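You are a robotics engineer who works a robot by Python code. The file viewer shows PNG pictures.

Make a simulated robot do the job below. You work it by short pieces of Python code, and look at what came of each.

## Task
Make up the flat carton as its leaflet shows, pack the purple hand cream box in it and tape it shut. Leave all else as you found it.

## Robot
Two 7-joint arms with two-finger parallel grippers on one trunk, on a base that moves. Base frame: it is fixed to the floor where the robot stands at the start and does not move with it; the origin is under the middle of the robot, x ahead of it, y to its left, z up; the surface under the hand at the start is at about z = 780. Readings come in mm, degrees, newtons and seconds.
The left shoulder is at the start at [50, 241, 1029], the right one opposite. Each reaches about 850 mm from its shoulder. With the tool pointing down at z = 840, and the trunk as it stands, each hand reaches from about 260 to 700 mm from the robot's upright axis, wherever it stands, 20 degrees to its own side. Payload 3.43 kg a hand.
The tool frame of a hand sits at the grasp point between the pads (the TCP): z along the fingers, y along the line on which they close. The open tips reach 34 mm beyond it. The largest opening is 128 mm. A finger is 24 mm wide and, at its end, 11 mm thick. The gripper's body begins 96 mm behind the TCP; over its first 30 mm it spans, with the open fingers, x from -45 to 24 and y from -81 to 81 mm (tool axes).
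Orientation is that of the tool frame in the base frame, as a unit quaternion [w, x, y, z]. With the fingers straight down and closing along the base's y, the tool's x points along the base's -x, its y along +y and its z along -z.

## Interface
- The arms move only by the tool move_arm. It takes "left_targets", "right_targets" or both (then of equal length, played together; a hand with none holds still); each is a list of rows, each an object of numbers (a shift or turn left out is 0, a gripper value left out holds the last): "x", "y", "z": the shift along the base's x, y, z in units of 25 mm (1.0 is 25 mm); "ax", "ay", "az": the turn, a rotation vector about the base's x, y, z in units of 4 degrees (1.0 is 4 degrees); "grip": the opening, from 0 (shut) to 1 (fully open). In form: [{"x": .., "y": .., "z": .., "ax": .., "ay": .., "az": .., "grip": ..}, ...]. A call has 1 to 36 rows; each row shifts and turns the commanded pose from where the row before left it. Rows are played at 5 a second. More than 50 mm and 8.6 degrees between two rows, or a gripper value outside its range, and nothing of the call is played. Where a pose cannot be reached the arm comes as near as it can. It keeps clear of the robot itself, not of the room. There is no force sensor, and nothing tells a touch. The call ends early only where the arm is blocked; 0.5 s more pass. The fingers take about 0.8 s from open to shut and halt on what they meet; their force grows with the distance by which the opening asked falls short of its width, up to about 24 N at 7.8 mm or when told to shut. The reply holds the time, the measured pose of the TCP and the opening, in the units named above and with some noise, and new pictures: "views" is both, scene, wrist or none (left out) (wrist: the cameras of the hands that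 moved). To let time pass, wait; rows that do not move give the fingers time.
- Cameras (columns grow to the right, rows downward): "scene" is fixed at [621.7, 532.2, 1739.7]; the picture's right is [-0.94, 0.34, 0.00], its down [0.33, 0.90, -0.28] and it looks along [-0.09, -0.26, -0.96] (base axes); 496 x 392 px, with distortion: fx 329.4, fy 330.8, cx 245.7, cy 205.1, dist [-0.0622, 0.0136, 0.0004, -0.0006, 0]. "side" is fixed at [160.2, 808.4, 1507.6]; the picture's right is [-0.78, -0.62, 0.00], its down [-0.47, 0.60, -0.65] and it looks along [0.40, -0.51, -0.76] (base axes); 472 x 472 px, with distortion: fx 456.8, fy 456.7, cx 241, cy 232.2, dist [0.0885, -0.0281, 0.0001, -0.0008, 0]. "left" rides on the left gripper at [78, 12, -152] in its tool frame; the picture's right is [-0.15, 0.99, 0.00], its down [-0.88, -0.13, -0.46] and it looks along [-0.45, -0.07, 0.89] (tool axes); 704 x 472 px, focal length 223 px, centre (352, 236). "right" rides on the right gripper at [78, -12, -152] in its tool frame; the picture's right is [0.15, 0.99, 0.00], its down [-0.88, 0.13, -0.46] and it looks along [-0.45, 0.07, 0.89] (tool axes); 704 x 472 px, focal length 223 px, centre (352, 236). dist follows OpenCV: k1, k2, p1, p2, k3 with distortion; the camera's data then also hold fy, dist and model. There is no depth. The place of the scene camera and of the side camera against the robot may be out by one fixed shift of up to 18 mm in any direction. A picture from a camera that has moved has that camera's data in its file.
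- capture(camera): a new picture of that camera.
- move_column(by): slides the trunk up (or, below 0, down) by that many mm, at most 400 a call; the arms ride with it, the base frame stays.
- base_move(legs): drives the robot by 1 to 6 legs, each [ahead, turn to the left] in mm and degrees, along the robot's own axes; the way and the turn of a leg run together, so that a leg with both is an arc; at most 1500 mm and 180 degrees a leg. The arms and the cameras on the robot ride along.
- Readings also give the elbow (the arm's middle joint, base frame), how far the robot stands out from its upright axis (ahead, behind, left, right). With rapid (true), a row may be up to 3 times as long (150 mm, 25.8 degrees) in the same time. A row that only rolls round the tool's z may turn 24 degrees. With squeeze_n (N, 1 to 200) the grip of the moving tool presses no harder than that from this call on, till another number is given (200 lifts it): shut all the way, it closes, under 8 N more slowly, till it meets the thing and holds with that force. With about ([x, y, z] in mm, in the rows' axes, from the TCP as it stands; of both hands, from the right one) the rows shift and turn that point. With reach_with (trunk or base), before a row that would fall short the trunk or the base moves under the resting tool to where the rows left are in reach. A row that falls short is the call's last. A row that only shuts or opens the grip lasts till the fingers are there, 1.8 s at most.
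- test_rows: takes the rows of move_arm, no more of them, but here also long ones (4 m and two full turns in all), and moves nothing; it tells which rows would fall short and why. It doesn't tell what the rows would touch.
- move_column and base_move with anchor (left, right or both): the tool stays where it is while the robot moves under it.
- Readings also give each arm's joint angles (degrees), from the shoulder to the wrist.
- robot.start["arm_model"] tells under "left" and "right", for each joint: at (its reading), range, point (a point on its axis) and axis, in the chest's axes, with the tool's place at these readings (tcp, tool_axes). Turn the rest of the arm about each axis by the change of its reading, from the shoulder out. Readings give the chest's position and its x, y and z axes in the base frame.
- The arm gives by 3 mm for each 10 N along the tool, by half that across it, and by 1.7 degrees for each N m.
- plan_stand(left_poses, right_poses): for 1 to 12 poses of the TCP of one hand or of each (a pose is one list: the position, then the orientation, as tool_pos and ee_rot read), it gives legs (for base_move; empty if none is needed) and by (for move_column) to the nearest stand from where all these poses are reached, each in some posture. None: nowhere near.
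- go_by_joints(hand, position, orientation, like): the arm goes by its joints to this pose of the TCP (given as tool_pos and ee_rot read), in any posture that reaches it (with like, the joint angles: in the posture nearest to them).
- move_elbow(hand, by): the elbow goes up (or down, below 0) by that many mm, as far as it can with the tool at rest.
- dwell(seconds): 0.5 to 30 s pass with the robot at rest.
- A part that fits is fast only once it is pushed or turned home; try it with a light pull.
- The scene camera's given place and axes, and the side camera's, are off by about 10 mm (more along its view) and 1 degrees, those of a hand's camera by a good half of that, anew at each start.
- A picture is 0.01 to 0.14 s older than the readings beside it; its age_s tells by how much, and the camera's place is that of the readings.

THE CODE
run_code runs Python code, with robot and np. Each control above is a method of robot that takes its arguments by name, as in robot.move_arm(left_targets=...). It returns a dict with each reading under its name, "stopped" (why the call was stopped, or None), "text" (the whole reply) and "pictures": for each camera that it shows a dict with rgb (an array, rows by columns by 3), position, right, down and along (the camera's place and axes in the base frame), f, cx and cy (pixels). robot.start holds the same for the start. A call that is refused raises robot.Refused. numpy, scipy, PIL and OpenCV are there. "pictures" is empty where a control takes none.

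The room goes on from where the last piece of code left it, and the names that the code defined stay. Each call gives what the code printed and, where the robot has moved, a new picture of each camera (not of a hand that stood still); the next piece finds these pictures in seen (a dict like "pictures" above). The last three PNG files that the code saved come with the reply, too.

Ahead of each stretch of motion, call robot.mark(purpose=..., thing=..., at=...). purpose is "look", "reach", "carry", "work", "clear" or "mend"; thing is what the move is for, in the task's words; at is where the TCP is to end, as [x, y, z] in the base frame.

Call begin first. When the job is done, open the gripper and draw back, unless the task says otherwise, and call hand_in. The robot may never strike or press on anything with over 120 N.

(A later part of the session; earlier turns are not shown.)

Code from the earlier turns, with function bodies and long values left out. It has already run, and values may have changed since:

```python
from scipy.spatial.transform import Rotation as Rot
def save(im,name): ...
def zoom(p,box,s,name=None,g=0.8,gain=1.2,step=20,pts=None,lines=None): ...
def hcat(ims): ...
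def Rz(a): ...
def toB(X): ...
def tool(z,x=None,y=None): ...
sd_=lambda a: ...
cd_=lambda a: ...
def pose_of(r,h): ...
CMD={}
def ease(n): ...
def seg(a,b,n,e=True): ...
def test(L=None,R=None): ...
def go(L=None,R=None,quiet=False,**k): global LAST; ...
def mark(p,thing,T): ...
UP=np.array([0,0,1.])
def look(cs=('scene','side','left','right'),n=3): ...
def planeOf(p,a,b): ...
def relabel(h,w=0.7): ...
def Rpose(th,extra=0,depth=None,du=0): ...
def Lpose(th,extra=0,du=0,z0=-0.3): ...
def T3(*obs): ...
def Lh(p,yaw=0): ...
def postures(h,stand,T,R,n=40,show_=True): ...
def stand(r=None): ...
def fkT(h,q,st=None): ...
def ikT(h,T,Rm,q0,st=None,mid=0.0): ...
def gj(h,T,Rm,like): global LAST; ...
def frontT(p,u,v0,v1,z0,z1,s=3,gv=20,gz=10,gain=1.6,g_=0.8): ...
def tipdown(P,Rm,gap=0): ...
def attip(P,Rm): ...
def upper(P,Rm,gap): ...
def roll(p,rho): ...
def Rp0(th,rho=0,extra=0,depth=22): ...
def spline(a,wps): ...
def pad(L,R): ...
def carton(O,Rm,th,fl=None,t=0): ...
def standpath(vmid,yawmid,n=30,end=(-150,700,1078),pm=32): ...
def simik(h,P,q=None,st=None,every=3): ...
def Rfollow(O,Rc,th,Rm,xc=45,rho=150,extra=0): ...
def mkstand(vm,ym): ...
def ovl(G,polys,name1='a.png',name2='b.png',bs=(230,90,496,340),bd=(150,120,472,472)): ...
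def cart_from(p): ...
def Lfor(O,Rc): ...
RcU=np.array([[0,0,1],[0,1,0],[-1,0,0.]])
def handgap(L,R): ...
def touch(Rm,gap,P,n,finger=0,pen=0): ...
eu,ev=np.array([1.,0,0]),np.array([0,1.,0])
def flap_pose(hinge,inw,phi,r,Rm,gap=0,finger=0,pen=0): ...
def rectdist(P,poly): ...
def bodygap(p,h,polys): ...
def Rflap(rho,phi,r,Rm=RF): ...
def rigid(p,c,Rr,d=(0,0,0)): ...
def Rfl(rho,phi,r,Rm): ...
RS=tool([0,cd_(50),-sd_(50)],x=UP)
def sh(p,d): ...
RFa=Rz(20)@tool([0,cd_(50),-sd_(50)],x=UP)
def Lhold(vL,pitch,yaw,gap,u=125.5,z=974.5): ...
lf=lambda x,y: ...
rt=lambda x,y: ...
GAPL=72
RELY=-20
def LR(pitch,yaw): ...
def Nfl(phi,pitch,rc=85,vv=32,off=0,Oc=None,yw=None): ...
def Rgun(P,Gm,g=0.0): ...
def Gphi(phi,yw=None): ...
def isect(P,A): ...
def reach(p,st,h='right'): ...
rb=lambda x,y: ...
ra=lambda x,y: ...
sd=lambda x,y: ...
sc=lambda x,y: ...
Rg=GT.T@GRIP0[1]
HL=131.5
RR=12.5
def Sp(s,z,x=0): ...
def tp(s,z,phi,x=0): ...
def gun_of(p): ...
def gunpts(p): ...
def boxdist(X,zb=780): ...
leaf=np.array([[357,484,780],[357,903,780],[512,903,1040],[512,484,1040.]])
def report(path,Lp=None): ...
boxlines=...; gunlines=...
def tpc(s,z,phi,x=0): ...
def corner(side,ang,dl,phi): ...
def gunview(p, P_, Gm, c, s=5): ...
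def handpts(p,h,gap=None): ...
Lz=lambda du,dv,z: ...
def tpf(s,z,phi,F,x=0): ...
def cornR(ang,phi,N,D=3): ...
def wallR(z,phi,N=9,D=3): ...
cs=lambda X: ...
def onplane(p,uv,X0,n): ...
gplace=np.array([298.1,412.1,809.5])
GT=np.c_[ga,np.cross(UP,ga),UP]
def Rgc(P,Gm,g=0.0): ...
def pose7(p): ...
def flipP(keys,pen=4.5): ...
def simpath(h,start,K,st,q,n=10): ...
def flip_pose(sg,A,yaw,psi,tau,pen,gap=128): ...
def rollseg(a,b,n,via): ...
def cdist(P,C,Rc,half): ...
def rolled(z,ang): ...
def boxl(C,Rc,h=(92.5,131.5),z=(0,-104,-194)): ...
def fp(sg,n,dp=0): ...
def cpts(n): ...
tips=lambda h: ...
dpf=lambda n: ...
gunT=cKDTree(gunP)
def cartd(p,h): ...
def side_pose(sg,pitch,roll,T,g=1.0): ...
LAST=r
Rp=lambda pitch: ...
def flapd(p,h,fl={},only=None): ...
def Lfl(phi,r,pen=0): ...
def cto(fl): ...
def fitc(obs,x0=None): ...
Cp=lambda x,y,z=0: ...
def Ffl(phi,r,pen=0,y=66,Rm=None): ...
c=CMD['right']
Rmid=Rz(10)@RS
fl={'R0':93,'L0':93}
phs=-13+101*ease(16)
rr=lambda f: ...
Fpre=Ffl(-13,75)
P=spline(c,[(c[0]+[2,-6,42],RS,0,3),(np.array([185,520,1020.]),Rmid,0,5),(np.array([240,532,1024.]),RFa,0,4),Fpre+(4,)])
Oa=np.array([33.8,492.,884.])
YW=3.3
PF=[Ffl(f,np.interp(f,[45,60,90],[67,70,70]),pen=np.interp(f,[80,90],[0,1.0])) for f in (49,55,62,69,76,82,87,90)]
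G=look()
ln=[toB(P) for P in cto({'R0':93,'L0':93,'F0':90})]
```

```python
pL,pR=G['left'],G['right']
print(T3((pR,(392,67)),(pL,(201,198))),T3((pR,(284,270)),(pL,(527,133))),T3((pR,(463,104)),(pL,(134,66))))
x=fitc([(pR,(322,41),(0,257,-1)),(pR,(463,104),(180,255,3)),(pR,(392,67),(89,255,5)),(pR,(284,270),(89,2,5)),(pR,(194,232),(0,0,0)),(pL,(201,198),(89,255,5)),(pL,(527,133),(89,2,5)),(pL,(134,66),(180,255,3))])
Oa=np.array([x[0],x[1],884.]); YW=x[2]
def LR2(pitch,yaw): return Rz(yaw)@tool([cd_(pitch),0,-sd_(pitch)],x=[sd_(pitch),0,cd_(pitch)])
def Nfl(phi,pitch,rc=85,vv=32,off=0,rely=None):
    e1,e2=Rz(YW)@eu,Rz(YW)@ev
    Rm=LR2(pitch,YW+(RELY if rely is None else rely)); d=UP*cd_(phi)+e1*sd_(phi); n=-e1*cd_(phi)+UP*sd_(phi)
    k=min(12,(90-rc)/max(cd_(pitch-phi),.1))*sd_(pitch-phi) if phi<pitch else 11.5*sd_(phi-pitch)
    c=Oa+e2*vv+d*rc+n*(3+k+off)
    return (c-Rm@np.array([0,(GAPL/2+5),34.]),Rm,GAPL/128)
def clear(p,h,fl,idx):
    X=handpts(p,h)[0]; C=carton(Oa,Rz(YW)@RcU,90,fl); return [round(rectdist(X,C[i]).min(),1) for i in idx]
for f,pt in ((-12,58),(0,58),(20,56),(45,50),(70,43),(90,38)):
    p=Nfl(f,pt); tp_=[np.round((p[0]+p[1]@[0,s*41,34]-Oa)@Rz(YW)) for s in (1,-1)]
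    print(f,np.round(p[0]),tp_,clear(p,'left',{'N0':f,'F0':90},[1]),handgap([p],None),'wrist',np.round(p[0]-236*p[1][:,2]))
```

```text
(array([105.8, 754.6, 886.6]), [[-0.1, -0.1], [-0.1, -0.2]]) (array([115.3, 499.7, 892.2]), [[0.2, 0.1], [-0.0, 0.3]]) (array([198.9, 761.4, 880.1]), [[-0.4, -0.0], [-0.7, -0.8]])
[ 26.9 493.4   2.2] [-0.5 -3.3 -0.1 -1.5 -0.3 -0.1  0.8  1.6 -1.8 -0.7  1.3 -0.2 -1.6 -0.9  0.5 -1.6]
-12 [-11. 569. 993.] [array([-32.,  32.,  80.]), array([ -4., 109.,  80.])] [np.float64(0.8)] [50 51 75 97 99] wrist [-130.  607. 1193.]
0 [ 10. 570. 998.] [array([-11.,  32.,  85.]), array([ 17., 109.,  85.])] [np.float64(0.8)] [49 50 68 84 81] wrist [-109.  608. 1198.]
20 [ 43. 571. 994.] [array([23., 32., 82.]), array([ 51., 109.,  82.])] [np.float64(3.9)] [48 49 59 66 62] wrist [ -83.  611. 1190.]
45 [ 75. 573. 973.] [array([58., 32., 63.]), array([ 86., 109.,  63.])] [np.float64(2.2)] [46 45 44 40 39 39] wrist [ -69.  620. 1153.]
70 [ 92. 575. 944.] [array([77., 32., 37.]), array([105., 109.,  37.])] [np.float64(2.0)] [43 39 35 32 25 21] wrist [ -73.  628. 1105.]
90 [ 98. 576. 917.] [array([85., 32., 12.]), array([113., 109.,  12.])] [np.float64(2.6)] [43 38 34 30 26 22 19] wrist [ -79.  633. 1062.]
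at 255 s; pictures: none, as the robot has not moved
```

```python
X=onplane(pR,(86.5,180),Cp(0,2,0),Rz(YW)@ev); print((X-Oa)@Rz(YW))
ln=[toB(P) for P in cto({'R0':93,'L0':93,'F0':90})]
save(zoom(pR,(60,0,490,300),3,lines=ln,gain=1.5),'a.png')
RELY=-22
pit=lambda f:np.interp(f,[0,20,45,70,90],[62,58,51,44,38])
N0=Nfl(0,62); Npre=sh(N0,-22*N0[1][:,2]); c=CMD['left']
mid=lambda w:Rot.from_rotvec(w*Rot.from_matrix(N0[1]@c[1].T).as_rotvec()).as_matrix()@c[1]
P=spline(c,[(c[0]+[0,-2,45],c[1],0.95,3),(np.array([58,608,1022.]),mid(0.25),0.75,5),(np.array([10,582,1038.]),mid(0.8),GAPL/128,5),Npre+(3,)])
phs=90*ease(15); PN=[N0]+[Nfl(f,pit(f)) for f in phs]
fl={'R0':93,'L0':93,'F0':90}
print([clear(p,'left',fl,[1])[0] for p in P+[N0]]); print([clear(p,'left',{'N0':f},[1])[0] for f,p in zip(phs,PN[1:])])
print(handgap(P+PN,None)); simik('left',P+PN); test(L=P+PN)
```

```text
[-98.9   2.    2.9]
[np.float64(33.4), np.float64(33.4), np.float64(33.5), np.float64(32.7), np.float64(30.4), np.float64(27.8), np.float64(25.2), np.float64(24.7), np.float64(22.9), np.float64(22.8), np.float64(26.5), np.float64(26.7), np.float64(27.5), np.float64(23.2), np.float64(14.8), np.float64(8.8), np.float64(0.9)]
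[np.float64(1.5), np.float64(2.8), np.float64(3.5), np.float64(4.1), np.float64(4.2), np.float64(3.3), np.float64(2.5), np.float64(1.7), np.float64(1.5), np.float64(1.7), np.float64(1.9), np.float64(2.1), np.float64(2.3), np.float64(2.5), np.float64(2.6)]
[42 34 33 33 38 42 52 63 74 75 78 82 84 84 85 86 82 77 72 66 61 58 55 44 34 28 23 21 18 18 19 19]
[ 71. 621. 959.] [ 121  -12 -107   86  -56   71   53] 0.0
[  65.  614. 1003.] [ 125   -9 -103   88  -55   73   52] 0.0
[  51.  604. 1027.] [ 130   -6 -100   96  -58   68   54] 0.0
[  17.  587. 1037.] [135   0 -97 112 -66  58  61] 0.0
[   4.  575. 1025.] [138   0 -98 121 -76  49  69] 0.0
[ 19. 569. 999.] [ 137   -3 -102  121  -84   44   73] 0.0
[ 45. 571. 995.] [ 136   -4 -105  119  -90   41   76] 0.0
[ 73. 573. 977.] [ 134   -6 -111  119 -107   37   88] 0.0
[ 90. 575. 952.] [ 126   -7 -114  120 -128   41  102] 0.0
[ 98. 576. 929.] [ 118   -7 -117  121 -145   47  110] 0.0
left 32 max 22 mm 4.3 deg
every row is in reach
at 255 s; pictures: scene, side, a.png
```

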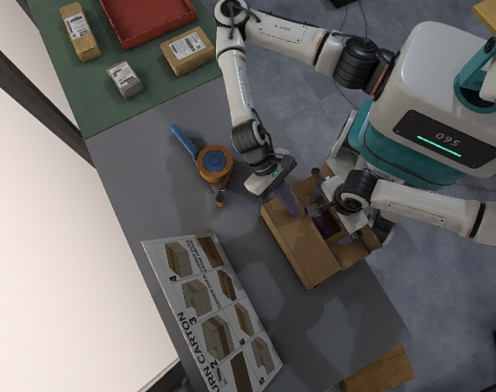

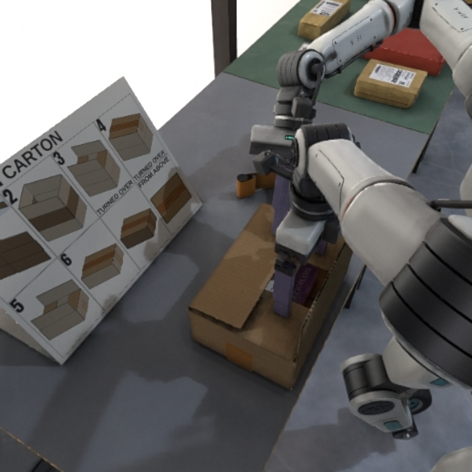

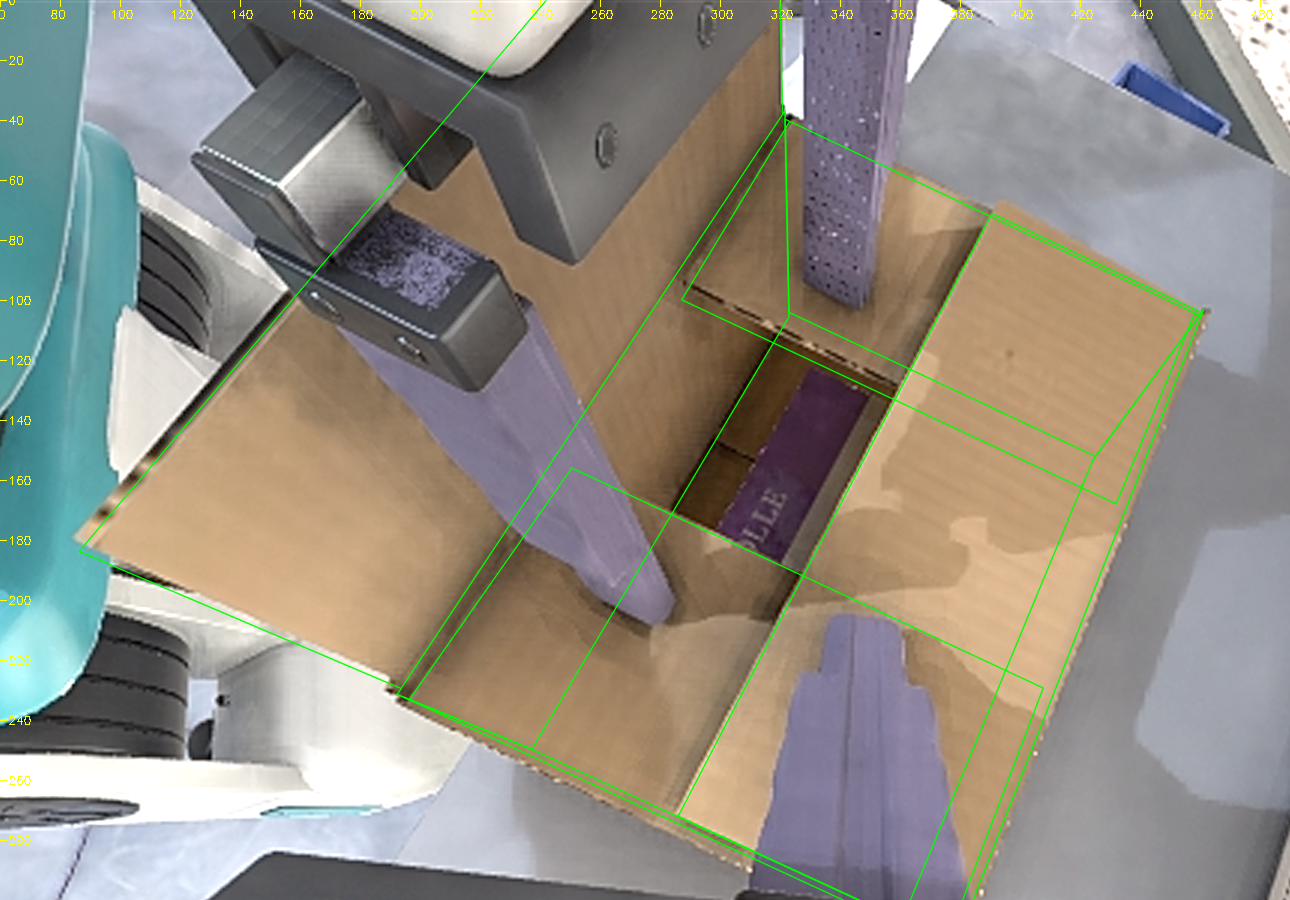

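```python
mark('reach','long flaps',N0[0]); r=go(L=P)
G=look()
ln=[toB(P_) for P_ in cto({'R0':90,'L0':90,'F0':90})]
save(hcat([zoom(G['right'],(40,0,490,300),2.1,lines=ln,gain=1.5),zoom(G['left'],(100,0,604,330),1.9,lines=ln,gain=2.0)]),'a.png')
```

```text
t 259.2 stopped None
left T [   2.1  572.9 1018.3] z [0.44, -0.16, -0.88] x [0.83, -0.3, 0.47] gap 72.2 q [140   0 -99 123 -78  47  71] el [-197.7  859.  1362.7]
right T [146.9 543.8 922. ] z [-0.22, 0.61, -0.76] x [-0.26, 0.72, 0.64] gap 0.2 q [ 108   90 -113  128  -66   55  -47] el [  93.1  121.2 1126.5]
base [-281.1  530.7 1127.9] hd 34.7
left meas-cmd [-0.4  0.5 -0.1] [ 0.  -0.1  0.3] gap 72.2
right meas-cmd [0.6 0.2 2.6] [ 0.2 -0.2 -0.2] gap 0.2
at 259 s; pictures: scene, left, side, a.png
```

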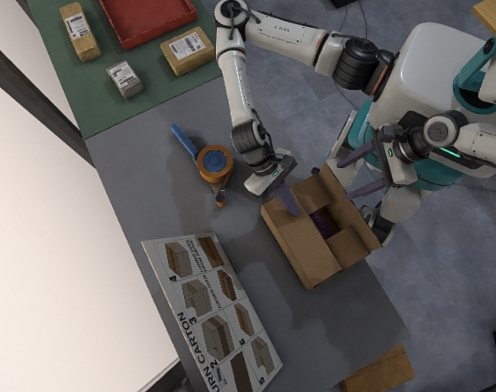

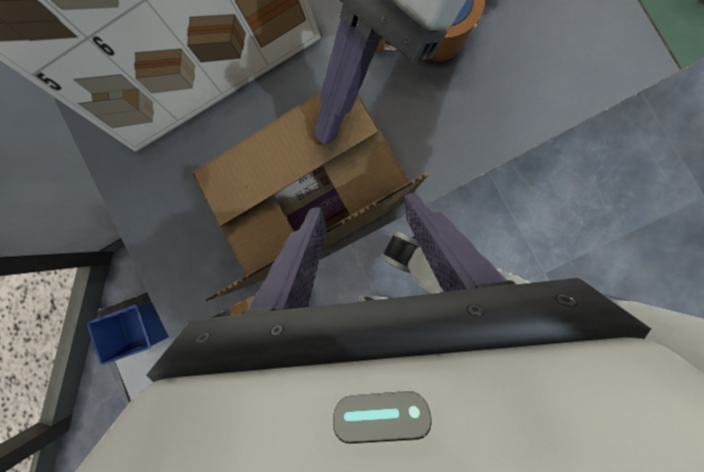

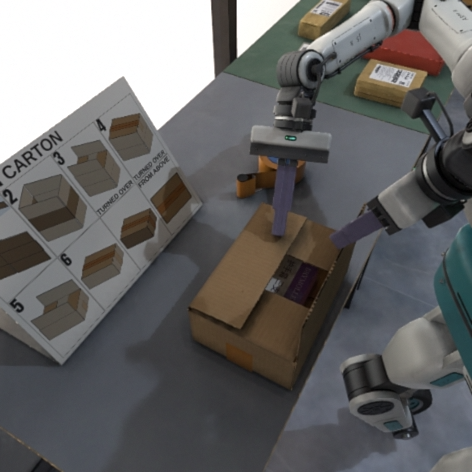

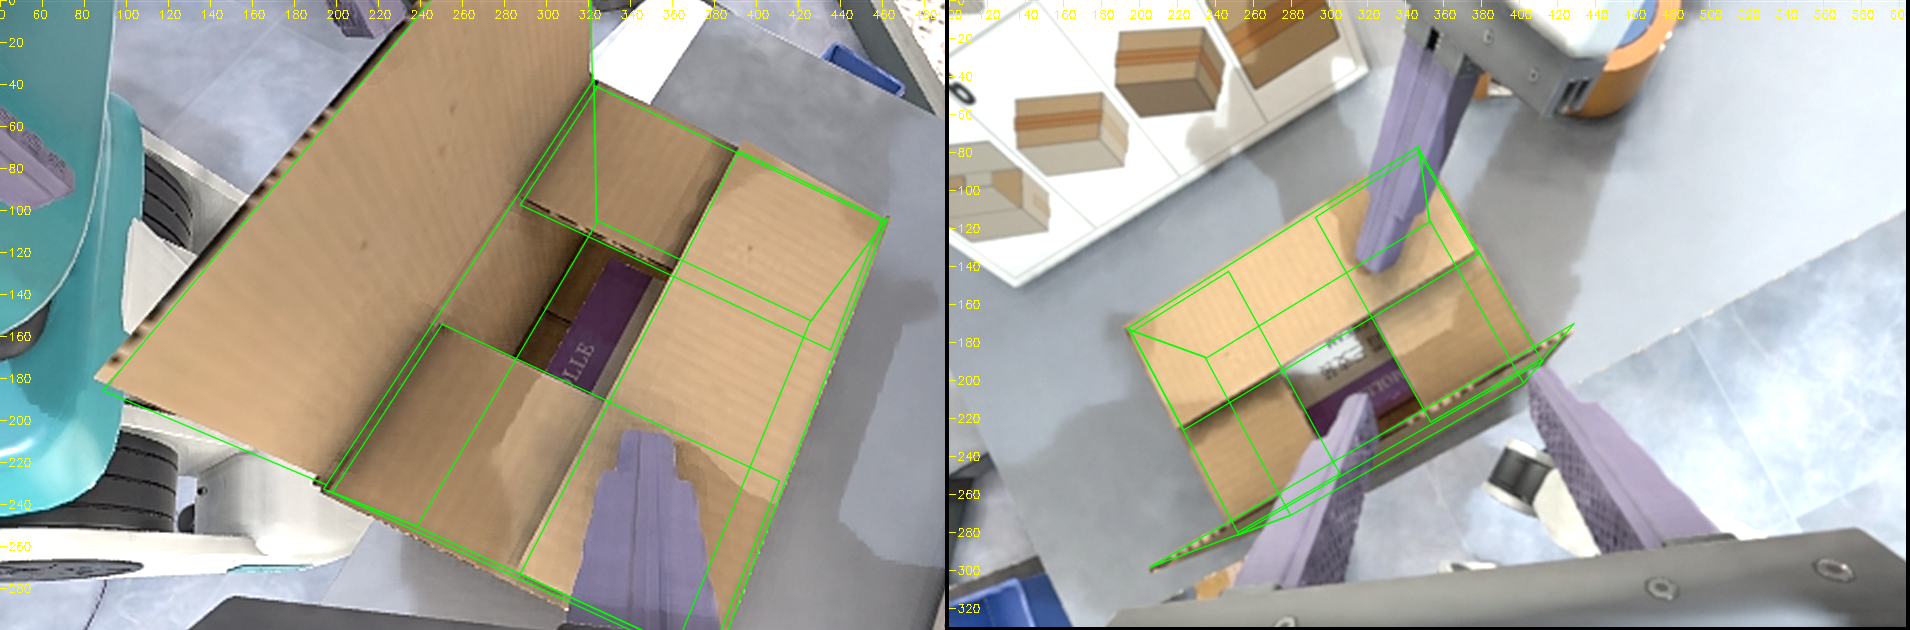

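```python
Oa=np.array([26.,493.6,884.]); YW=2.0
N0=Nfl(0,62); PN=[N0]+[Nfl(f,pit(f)) for f in phs]; print(np.round(phs))
mark('work','long flaps',PN[-1][0]); r=go(L=seg(CMD['left'],N0,3,False)+PN[1:9])
G=look()
ln=[toB(P_) for P_ in cto({'R0':90,'L0':90,'F0':90,'N0':phs[7]})]
save(hcat([zoom(G['right'],(40,0,490,300),2.1,lines=ln,gain=1.5),zoom(G['left'],(100,0,604,330),1.9,lines=ln,gain=2.0)]),'a.png')
```

```text
[ 4.  8. 14. 20. 27. 34. 41. 49. 56. 63. 70. 76. 82. 86. 90.]
t 261.8 stopped None
left T [ 77.4 572.5 969.2] z [0.6, -0.22, -0.77] x [0.72, -0.26, 0.64] gap 72.1 q [ 133   -7 -112  119 -113   36   92] el [-157.7  848.8 1327.5]
right T [146.6 544.6 922.2] z [-0.22, 0.61, -0.77] x [-0.26, 0.72, 0.64] gap 0.2 q [ 108   90 -113  128  -66   55  -47] el [  93.1  121.2 1126.5]
base [-281.1  530.7 1127.7] hd 34.7
left meas-cmd [-2.8 -1.3  0.8] [-0.1  0.2 -0.2] gap 72.1
right meas-cmd [0.4 1.  2.8] [ 0.1 -0.1 -0.2] gap 0.2
at 262 s; pictures: scene, left, side, a.png
```

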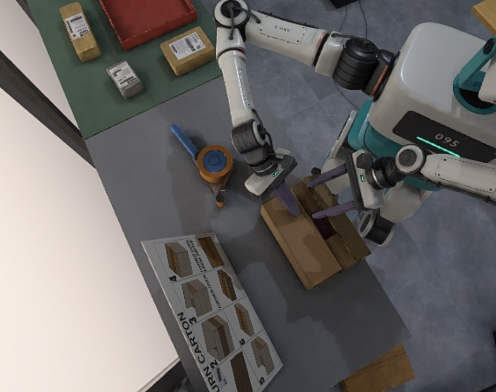

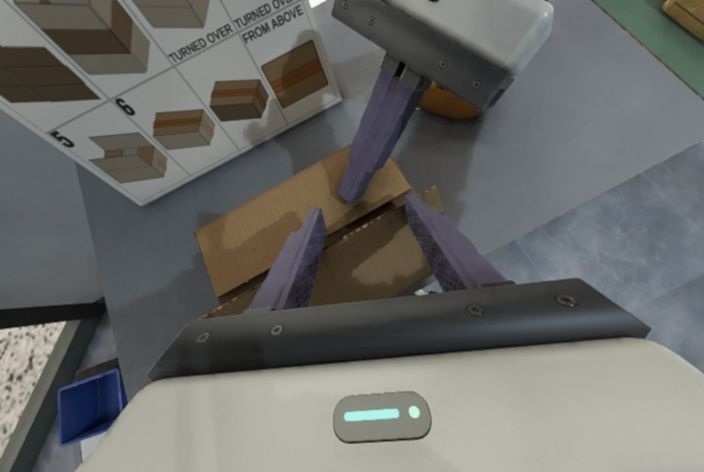

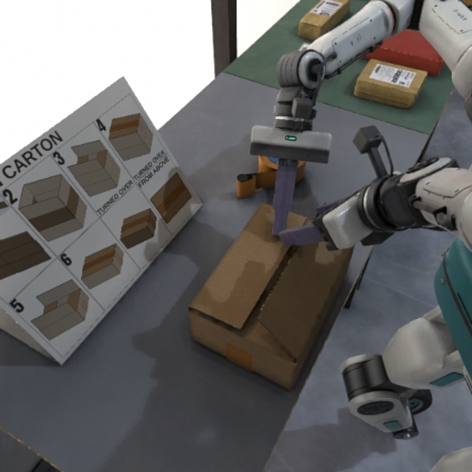

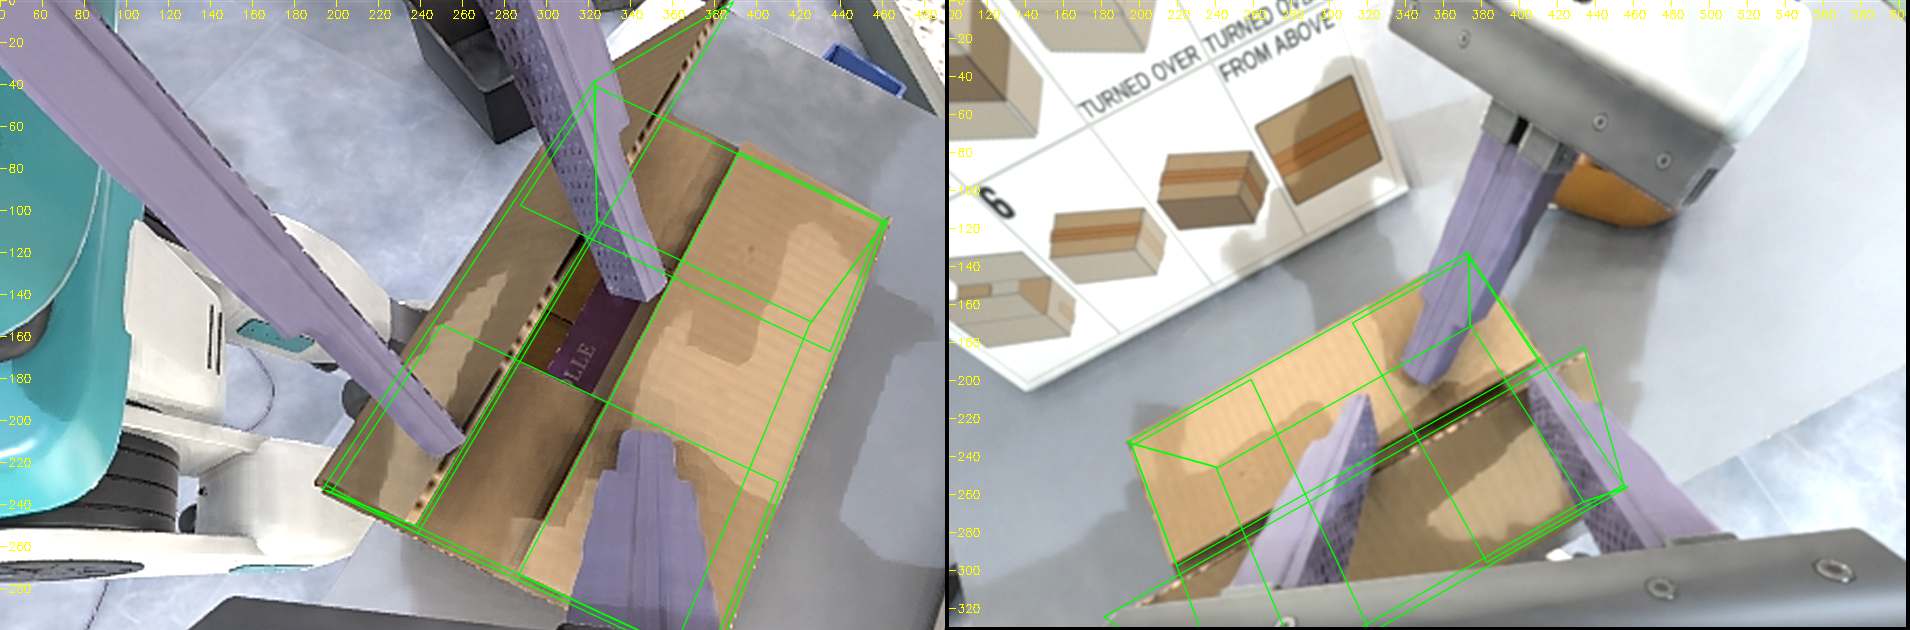

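```python
Nend=sh(Nfl(90,38),[1,0,-4])
r=go(L=PN[9:-1]+[sh(PN[-1],[0.5,0,0]),Nend])
G=look()
ln=[toB(P_) for P_ in cto({'R0':90,'L0':90,'F0':90,'N0':90})]
save(hcat([zoom(G['right'],(160,10,490,300),2.8,lines=ln,gain=1.5),zoom(G['left'],(140,110,500,340),2.6,lines=ln,gain=2.0)]),'a.png')
T_,R_=pose_of(LAST,'left'); print([np.round((T_+R_@[x,s*41,34]-Oa)@Rz(YW),1) for s in (1,-1) for x in (-11.5,11.5)])
```

```text
t 263.7 stopped None
left T [100.4 575.  916.4] z [0.75, -0.27, -0.61] x [0.57, -0.21, 0.79] gap 72.2 q [ 114   -8 -119  122 -153   50  113] el [-113.2  873.6 1245.5]
right T [145.5 545.2 920.4] z [-0.22, 0.6, -0.77] x [-0.27, 0.72, 0.64] gap 0.2 q [ 107   90 -113  128  -66   55  -47] el [  91.9  119.9 1125.4]
base [-281.1  530.7 1128.2] hd 34.7
left meas-cmd [ 0.7 -1.2  3.4] [-0.1 -0.6 -0.1] gap 72.2
right meas-cmd [-0.8  1.5  1. ] [-0.  -0.1  0.2] gap 0.2
[array([80.3, 33.3,  2.5]), array([93.2, 28. , 20.8]), array([111.2, 109.3,   2.7]), array([124.1, 104. ,  21. ])]
at 264 s; pictures: scene, left, side, a.png
```

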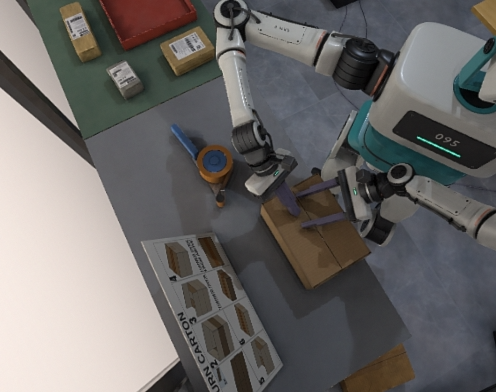

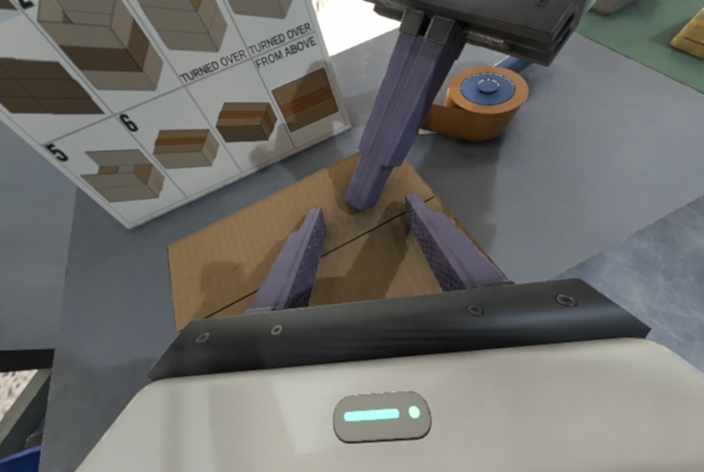

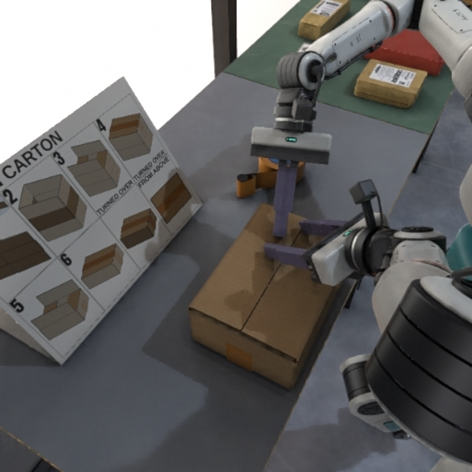

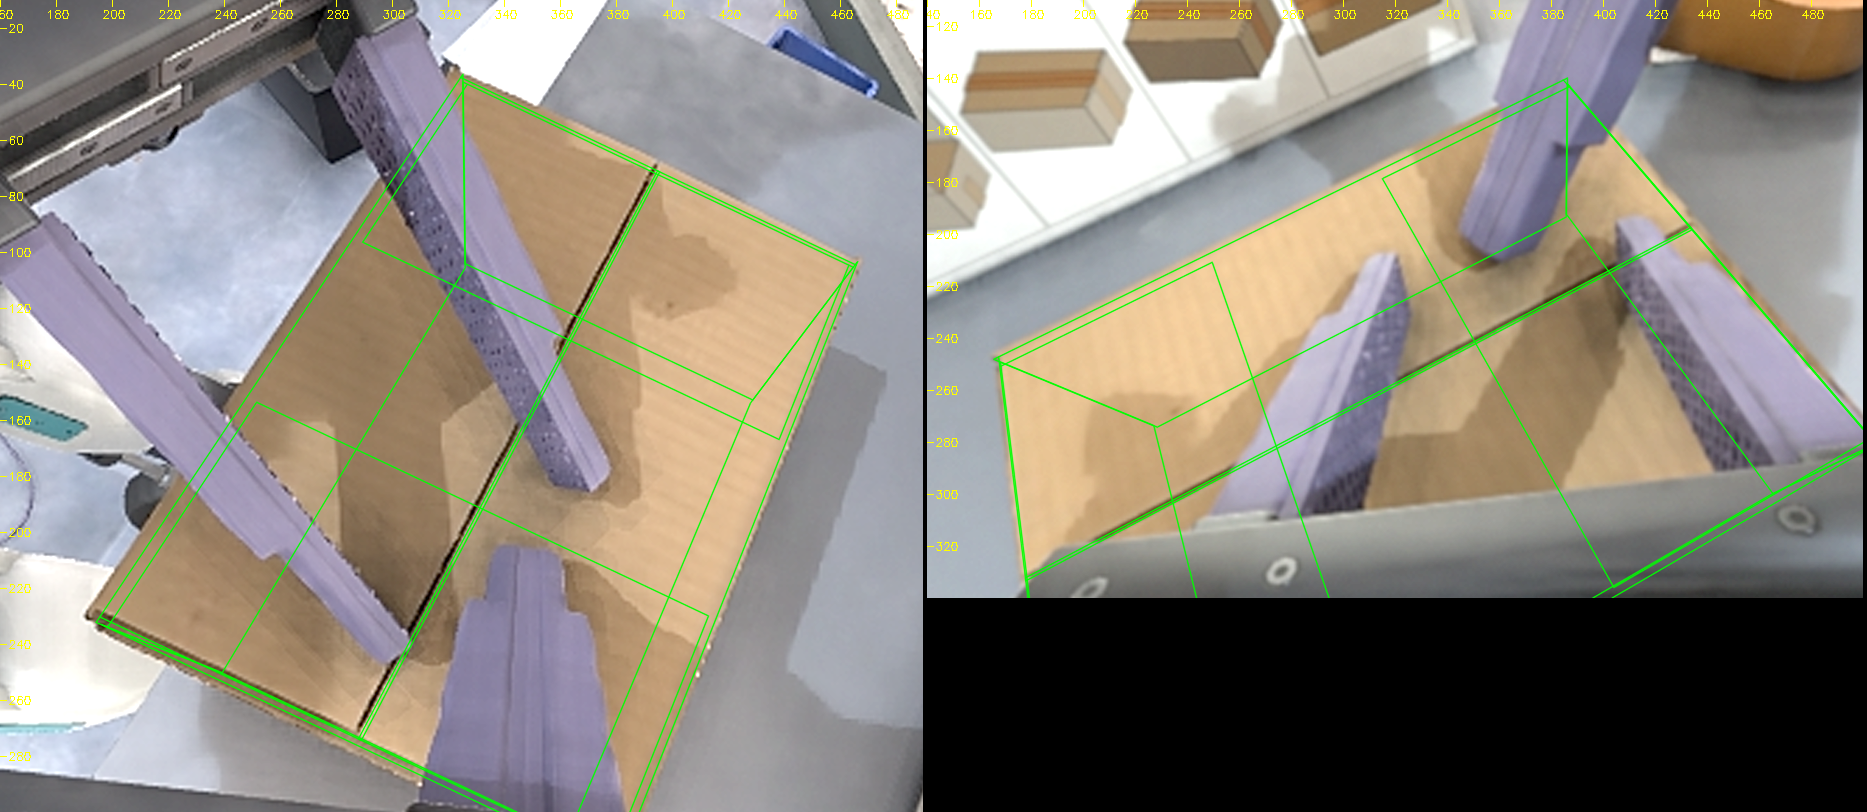

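```python
S0=Cp(89.5,128.5,3); print(S0)
Tg=np.array([198.3,-31.4,8.4]); OFF=np.array([0.,-0.6,-0.6])
gg=Rgun(gplace,GT,0.40); gpre=sh(gg,[0,-4,55]); print(gg[0])
c=CMD['right']
mid=lambda w:Rot.from_rotvec(w*Rot.from_matrix(gg[1]@c[1].T).as_rotvec()).as_matrix()@c[1]
P=spline(c,[(c[0]+[10,-22,34],c[1],0,3),(np.array([235,385,965.]),mid(0.4),0.2,6),(np.array([298,228,915.]),mid(0.95),0.4,6),gpre+(4,)])
print(handgap(None,P)); print([int(gunT.query(handpts(p,'right')[0])[0].min()) for p in P]); print([int(boxdist(handpts(p,'right')[0])) for p in P])
simik('right',P+[gg]*2)
if test(R=P+[gg]):
    mark('reach','tape gun',gg[0]); r=go(R=P)
G=look()
ln=[toB(P_) for P_ in gunlines(gg)]
save(zoom(G['right'],(250,40,450,290),4,lines=ln,gain=1.4,step=10),'a.png')
```

```text
[111.  625.1 887. ]
[304.5 211.4 817.9]
[ 20  23  29  40  55  74  98 124 150 176 206 237 265 288 302 310 316 322 325]
[166, 175, 179, 177, 162, 142, 123, 108, 100, 97, 88, 80, 69, 58, 48, 39, 30, 26, 21]
[9, 23, 32, 36, 38, 44, 60, 81, 103, 128, 155, 184, 212, 234, 248, 255, 261, 265, 268]
[156. 522. 953.] [ 111   94 -109  126  -61   64  -49] 0.0
[191. 464. 962.] [ 113  101 -108  119  -57   73  -59] 0.0
[235. 385. 965.] [ 114  106 -106  104  -53   84  -72] 0.0
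[273. 294. 947.] [ 114  107 -109   84  -50   93  -88] 0.0
[298. 228. 915.] [ 114  103 -117   64  -45   97 -104] 0.0
[304. 210. 880.] [ 113   99 -128   55  -38   95 -114] 0.0
[305. 211. 818.] [ 103   89 -147   48  -13   88 -130] 0.0
right 21 max 36 mm 1.6 deg
every row is in reach
t 268.0 stopped None
left T [100.3 575.  915.9] z [0.75, -0.27, -0.61] x [0.57, -0.21, 0.79] gap 72.2 q [ 114   -8 -119  122 -153   51  113] el [-111.9  871.1 1247. ]
right T [303.  207.3 872.7] z [-0.14, 0.76, -0.64] x [-0.13, 0.63, 0.77] gap 51.1 q [ 114   99 -130   54  -36   94 -116] el [  56.1   96.1 1103.5]
base [-281.1  530.7 1129.8] hd 34.7
left meas-cmd [ 0.6 -1.2  2.9] [-0.  -0.6 -0.1] gap 72.2
right meas-cmd [-1.6 -0.2 -0.2] [-0.  -0.2 -0. ] gap 51.1
at 268 s; pictures: scene, right, side, a.png
```

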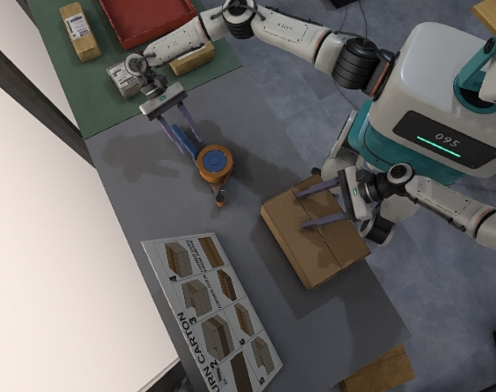

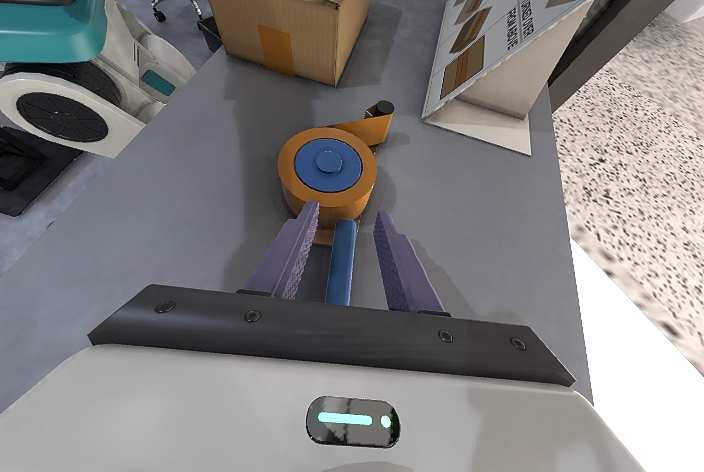

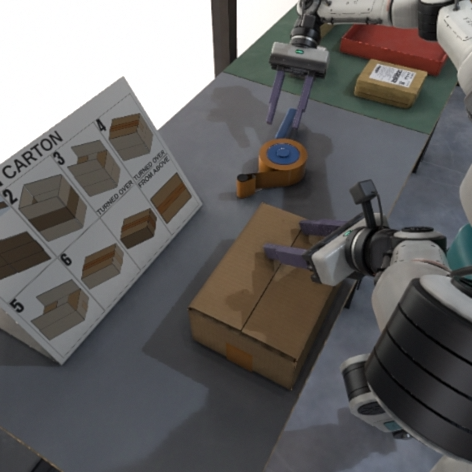

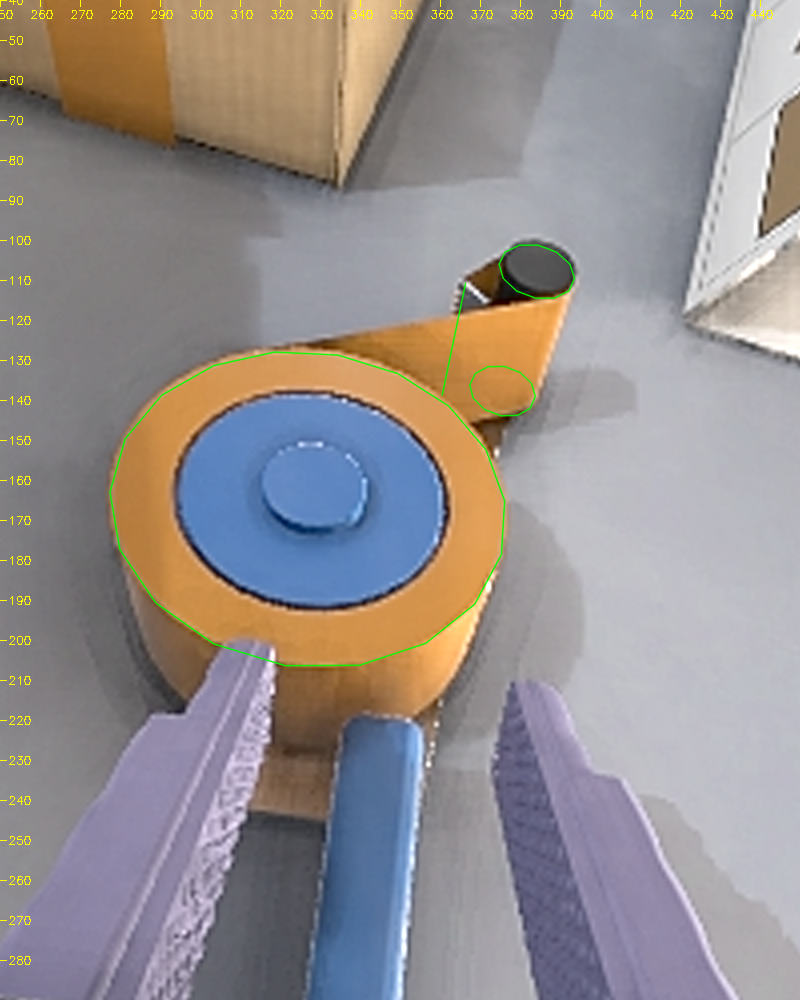

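```python
g1=sh(gg,[0,0.2,0.6])
r=go(R=seg(CMD['right'],g1,6)+[(g1[0],g1[1],0.0)])
G=look(('right',))
T_,R_=pose_of(r,'right'); print(GT.T@(T_-gplace), np.round(GT.T@R_,3), np.round(Rg,3))
ln=[toB(P_) for P_ in gunlines(pose_of(r,'right'))]
save(zoom(G['right'],(240,30,440,230),4.5,lines=ln,gain=1.4,step=10),'a.png')
```

```text
t 270.5 stopped None
left T [100.4 575.  915.9] z [0.75, -0.27, -0.61] x [0.57, -0.21, 0.79] gap 72.2 q [ 114   -8 -119  122 -153   51  113] el [-111.8  870.9 1247.6]
right T [304.6 211.8 818.6] z [-0.14, 0.75, -0.64] x [-0.12, 0.63, 0.77] gap 21.8 q [ 101   90 -144   49  -15   87 -129] el [  87.7  121.2 1114.6]
base [-281.1  530.7 1130.3] hd 34.7
left meas-cmd [ 0.7 -1.2  2.9] [-0.  -0.6 -0.1] gap 72.2
right meas-cmd [0.  0.1 0.1] [-0.3 -0.  -0.2] gap 21.8
[198.  -31.3   9.1] [[-0.6  0.  -0.8]
 [ 0.   1.   0. ]
 [ 0.8  0.  -0.6]] [[-0.6  0.  -0.8]
 [-0.   1.   0. ]
 [ 0.8  0.  -0.6]]
at 271 s; pictures: scene, right, side, a.png
```

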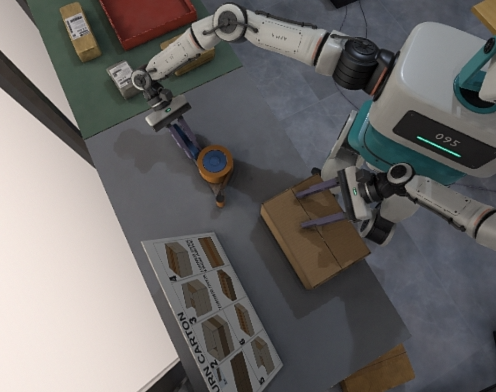

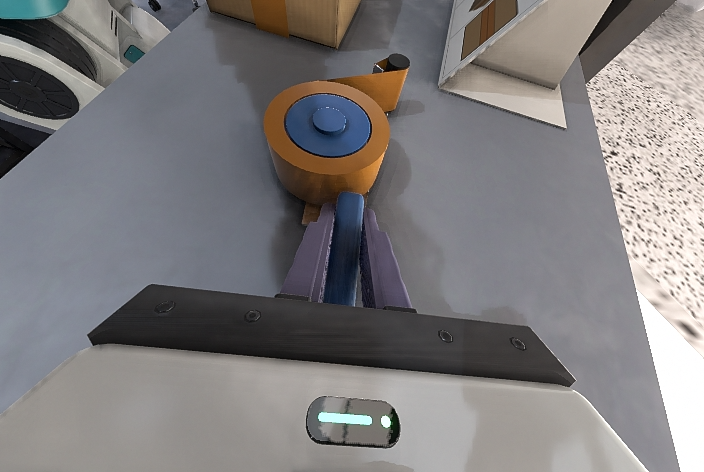

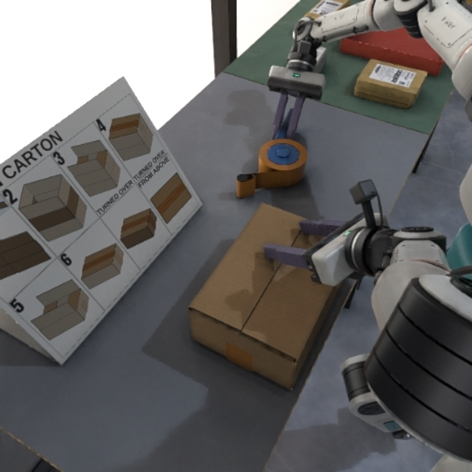

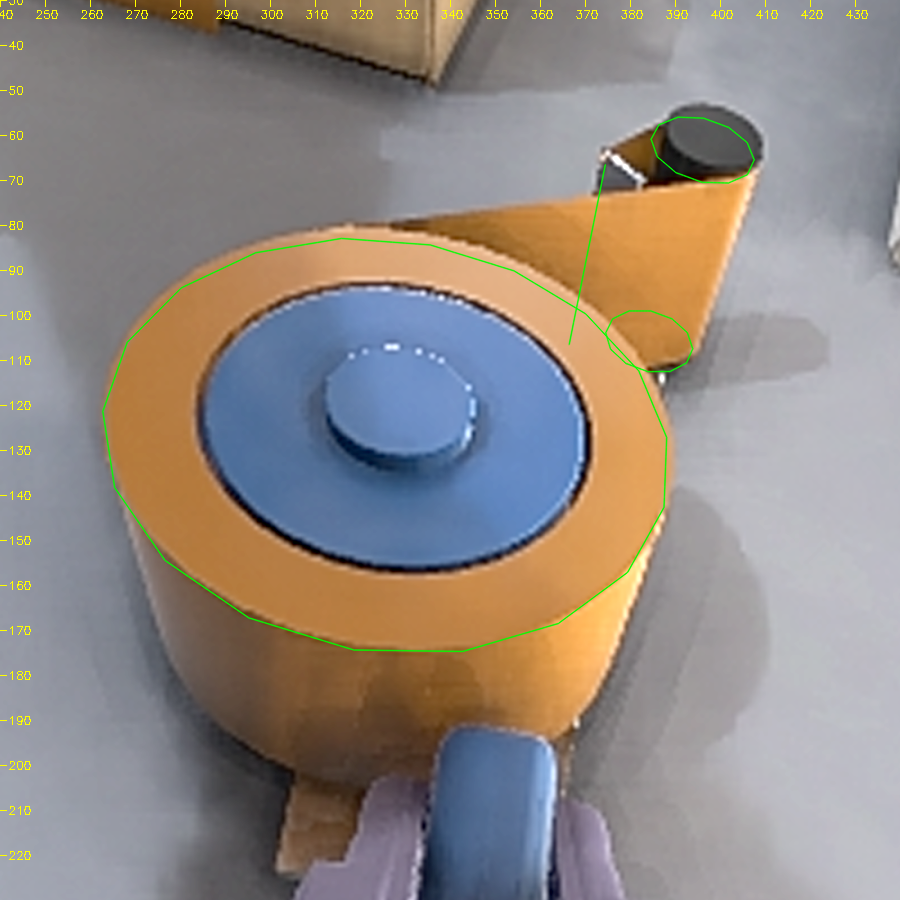

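```python
Gs=lambda w,phi=6:Rot.from_rotvec(w*Rot.from_matrix(Gphi(phi)@GT.T).as_rotvec()).as_matrix()@GT
pre=tpc(HL+RR+12,-56,4)
P=spline(CMD['right'],[Rgun(gplace+[0,0,45],GT)+(4,),Rgun([266,470,935],Gs(0.3))+(7,),Rgun([205,630,950],Gs(0.68))+(8,),tp(HL+RR+14,28,9,10)+(8,),pre+(6,)])
report(P)
print([round(reach(p,stand())) for p in (tpc(HL+RR,-56,2),tpc(HL+RR-17,-56,1.5),tpc(HL+RR-17,-14,2),tpc(HL-5,0,3))])
simik('right',P)
test(R=P+[tpc(HL+RR,-56,2),tpc(HL+RR-17,-56,1.5),tpc(HL+RR-17,-14,2)])
```

```text
0 [298. 412. 817.] box 111 L 208 leaf 81 reach 573
1 [298. 412. 828.] box 111 L 206 leaf 83 reach 570
2 [298. 412. 840.] box 111 L 203 leaf 87 reach 567
3 [298. 412. 854.] box 111 L 201 leaf 92 reach 564
4 [297. 415. 869.] box 109 L 198 leaf 97 reach 554
5 [295. 421. 884.] box 103 L 193 leaf 102 reach 534
6 [291. 430. 898.] box 94 L 181 leaf 108 reach 508
7 [286. 440. 910.] box 83 L 163 leaf 116 reach 479
8 [279. 450. 921.] box 71 L 146 leaf 125 reach 453
9 [272. 460. 929.] box 61 L 132 leaf 135 reach 431
10 [266. 470. 935.] box 53 L 121 leaf 144 reach 416
11 [261. 483. 940.] box 46 L 111 leaf 151 reach 403
12 [255. 500. 944.] box 44 L 103 leaf 158 reach 393
13 [249. 519. 949.] box 44 L 99 leaf 163 reach 387
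14 [242. 541. 952.] box 44 L 98 leaf 169 reach 387
15 [234. 564. 955.] box 44 L 77 leaf 176 reach 392
16 [225. 587. 956.] box 43 L 59 leaf 182 reach 402
17 [215. 610. 955.] box 43 L 50 leaf 189 reach 415
18 [205. 630. 950.] box 40 L 49 leaf 194 reach 429
19 [194. 651. 943.] box 35 L 45 leaf 199 reach 445
20 [181. 675. 937.] box 30 L 49 leaf 206 reach 465
21 [167. 699. 931.] box 26 L 56 leaf 214 reach 488
22 [153. 724. 927.] box 24 L 55 leaf 222 reach 511
23 [140. 746. 923.] box 22 L 67 leaf 232 reach 533
24 [128. 765. 920.] box 20 L 82 leaf 240 reach 552
25 [120. 778. 918.] box 25 L 94 leaf 243 reach 565
26 [115. 783. 915.] box 26 L 100 leaf 241 reach 572
27 [113. 784. 908.] box 21 L 100 leaf 239 reach 573
28 [111. 783. 893.] box 15 L 101 leaf 233 reach 572
29 [109. 782. 875.] box 13 L 102 leaf 225 reach 571
30 [108. 782. 856.] box 13 L 102 leaf 217 reach 569
31 [106. 781. 840.] box 12 L 101 leaf 210 reach 568
32 [106. 780. 830.] box 11 L 102 leaf 206 reach 568
[569, 559, 565, 563]
[305. 211. 849.] [ 107   95 -136   51  -26   91 -122] 0.0
[291. 221. 903.] [ 110  105 -115   66  -46   95 -100] 0.0
[245. 262. 982.] [106 113 -92  92 -57  99 -59] 0.0
[ 208.  318. 1043.] [104 107 -78 105 -56 106 -23] 0.0
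[ 182.  411. 1093.] [104  89 -70 109 -53 110  18] 0.0
[ 161.  519. 1125.] [107  65 -71 102 -50 110  49] 0.0
[ 145.  620. 1127.] [107  46 -77  88 -48 107  66] 0.0
[ 133.  726. 1123.] [105  26 -81  66 -44 106  77] 0.0
[ 124.  784. 1116.] [104  13 -84  49 -43 108  80] 0.0
[ 117.  793. 1075.] [101  11 -86  49 -45 106  80] 0.0
[ 113.  798. 1030.] [ 97  11 -88  51 -46 103  79] 0.0
right 36 max 42 mm 6.9 deg
every row is in reach
at 271 s; pictures: scene, side
```

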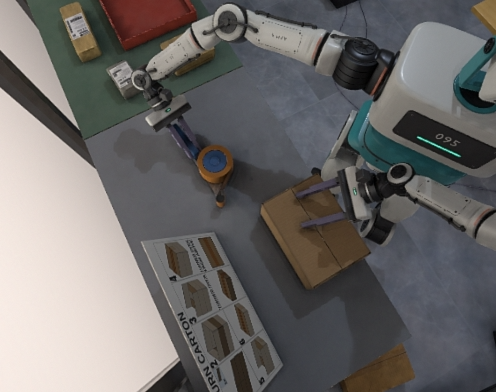

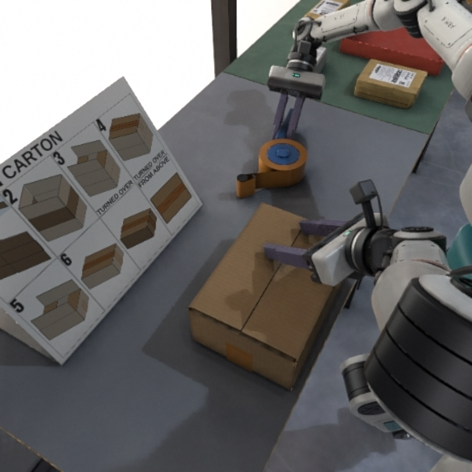

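```python
Z0=-49
pre=tpc(HL+RR+10,Z0,4)
P=spline(CMD['right'],[Rgun(gplace+[0,0,45],GT)+(4,),Rgun([266,470,935],Gs(0.3))+(7,),Rgun([205,630,950],Gs(0.68))+(8,),tp(HL+RR+14,28,9,10)+(8,),pre+(6,)])
Lhold=sh(CMD['left'],[0,0,-10])
PL=[CMD['left']]*(len(P)-5)+seg(CMD['left'],Lhold,5)
mark('carry','tape gun',pre[0]); r=go(L=PL,R=P)
G=look()
print(cs(gun_of(pose_of(r,'right'))[0]))
ln=[toB(P_) for P_ in gunlines(pose_of(LAST,'right'))+boxlines()]
save(hcat([zoom(G['side'],(160,170,380,410),3.8,lines=ln,gain=1.7),zoom(G['right'],(240,0,470,230),4,lines=ln,gain=1.4,step=10)]),'a.png')
```

```text
t 278.3 stopped None
left T [101.3 575.6 913.6] z [0.76, -0.28, -0.59] x [0.55, -0.2, 0.81] gap 72.2 q [ 113   -7 -119  122 -155   52  114] el [-111.   876.8 1238.1]
right T [ 111.5  797.8 1038.1] z [-0.64, 0.03, -0.77] x [0.77, 0.07, -0.64] gap 21.8 q [ 96  10 -83  50 -50 106  81] el [ 169.7  511.  1164. ]
base [-281.1  530.7 1127.6] hd 34.7
left meas-cmd [ 1.7 -0.7 10.6] [-0.6 -1.8 -0.1] gap 72.2
right meas-cmd [-1.9  1.6  0.7] [-0.1  0.1  0.1] gap 21.8
[ -2.2 154.7 -48.9]
at 278 s; pictures: scene, right, side, a.png
```

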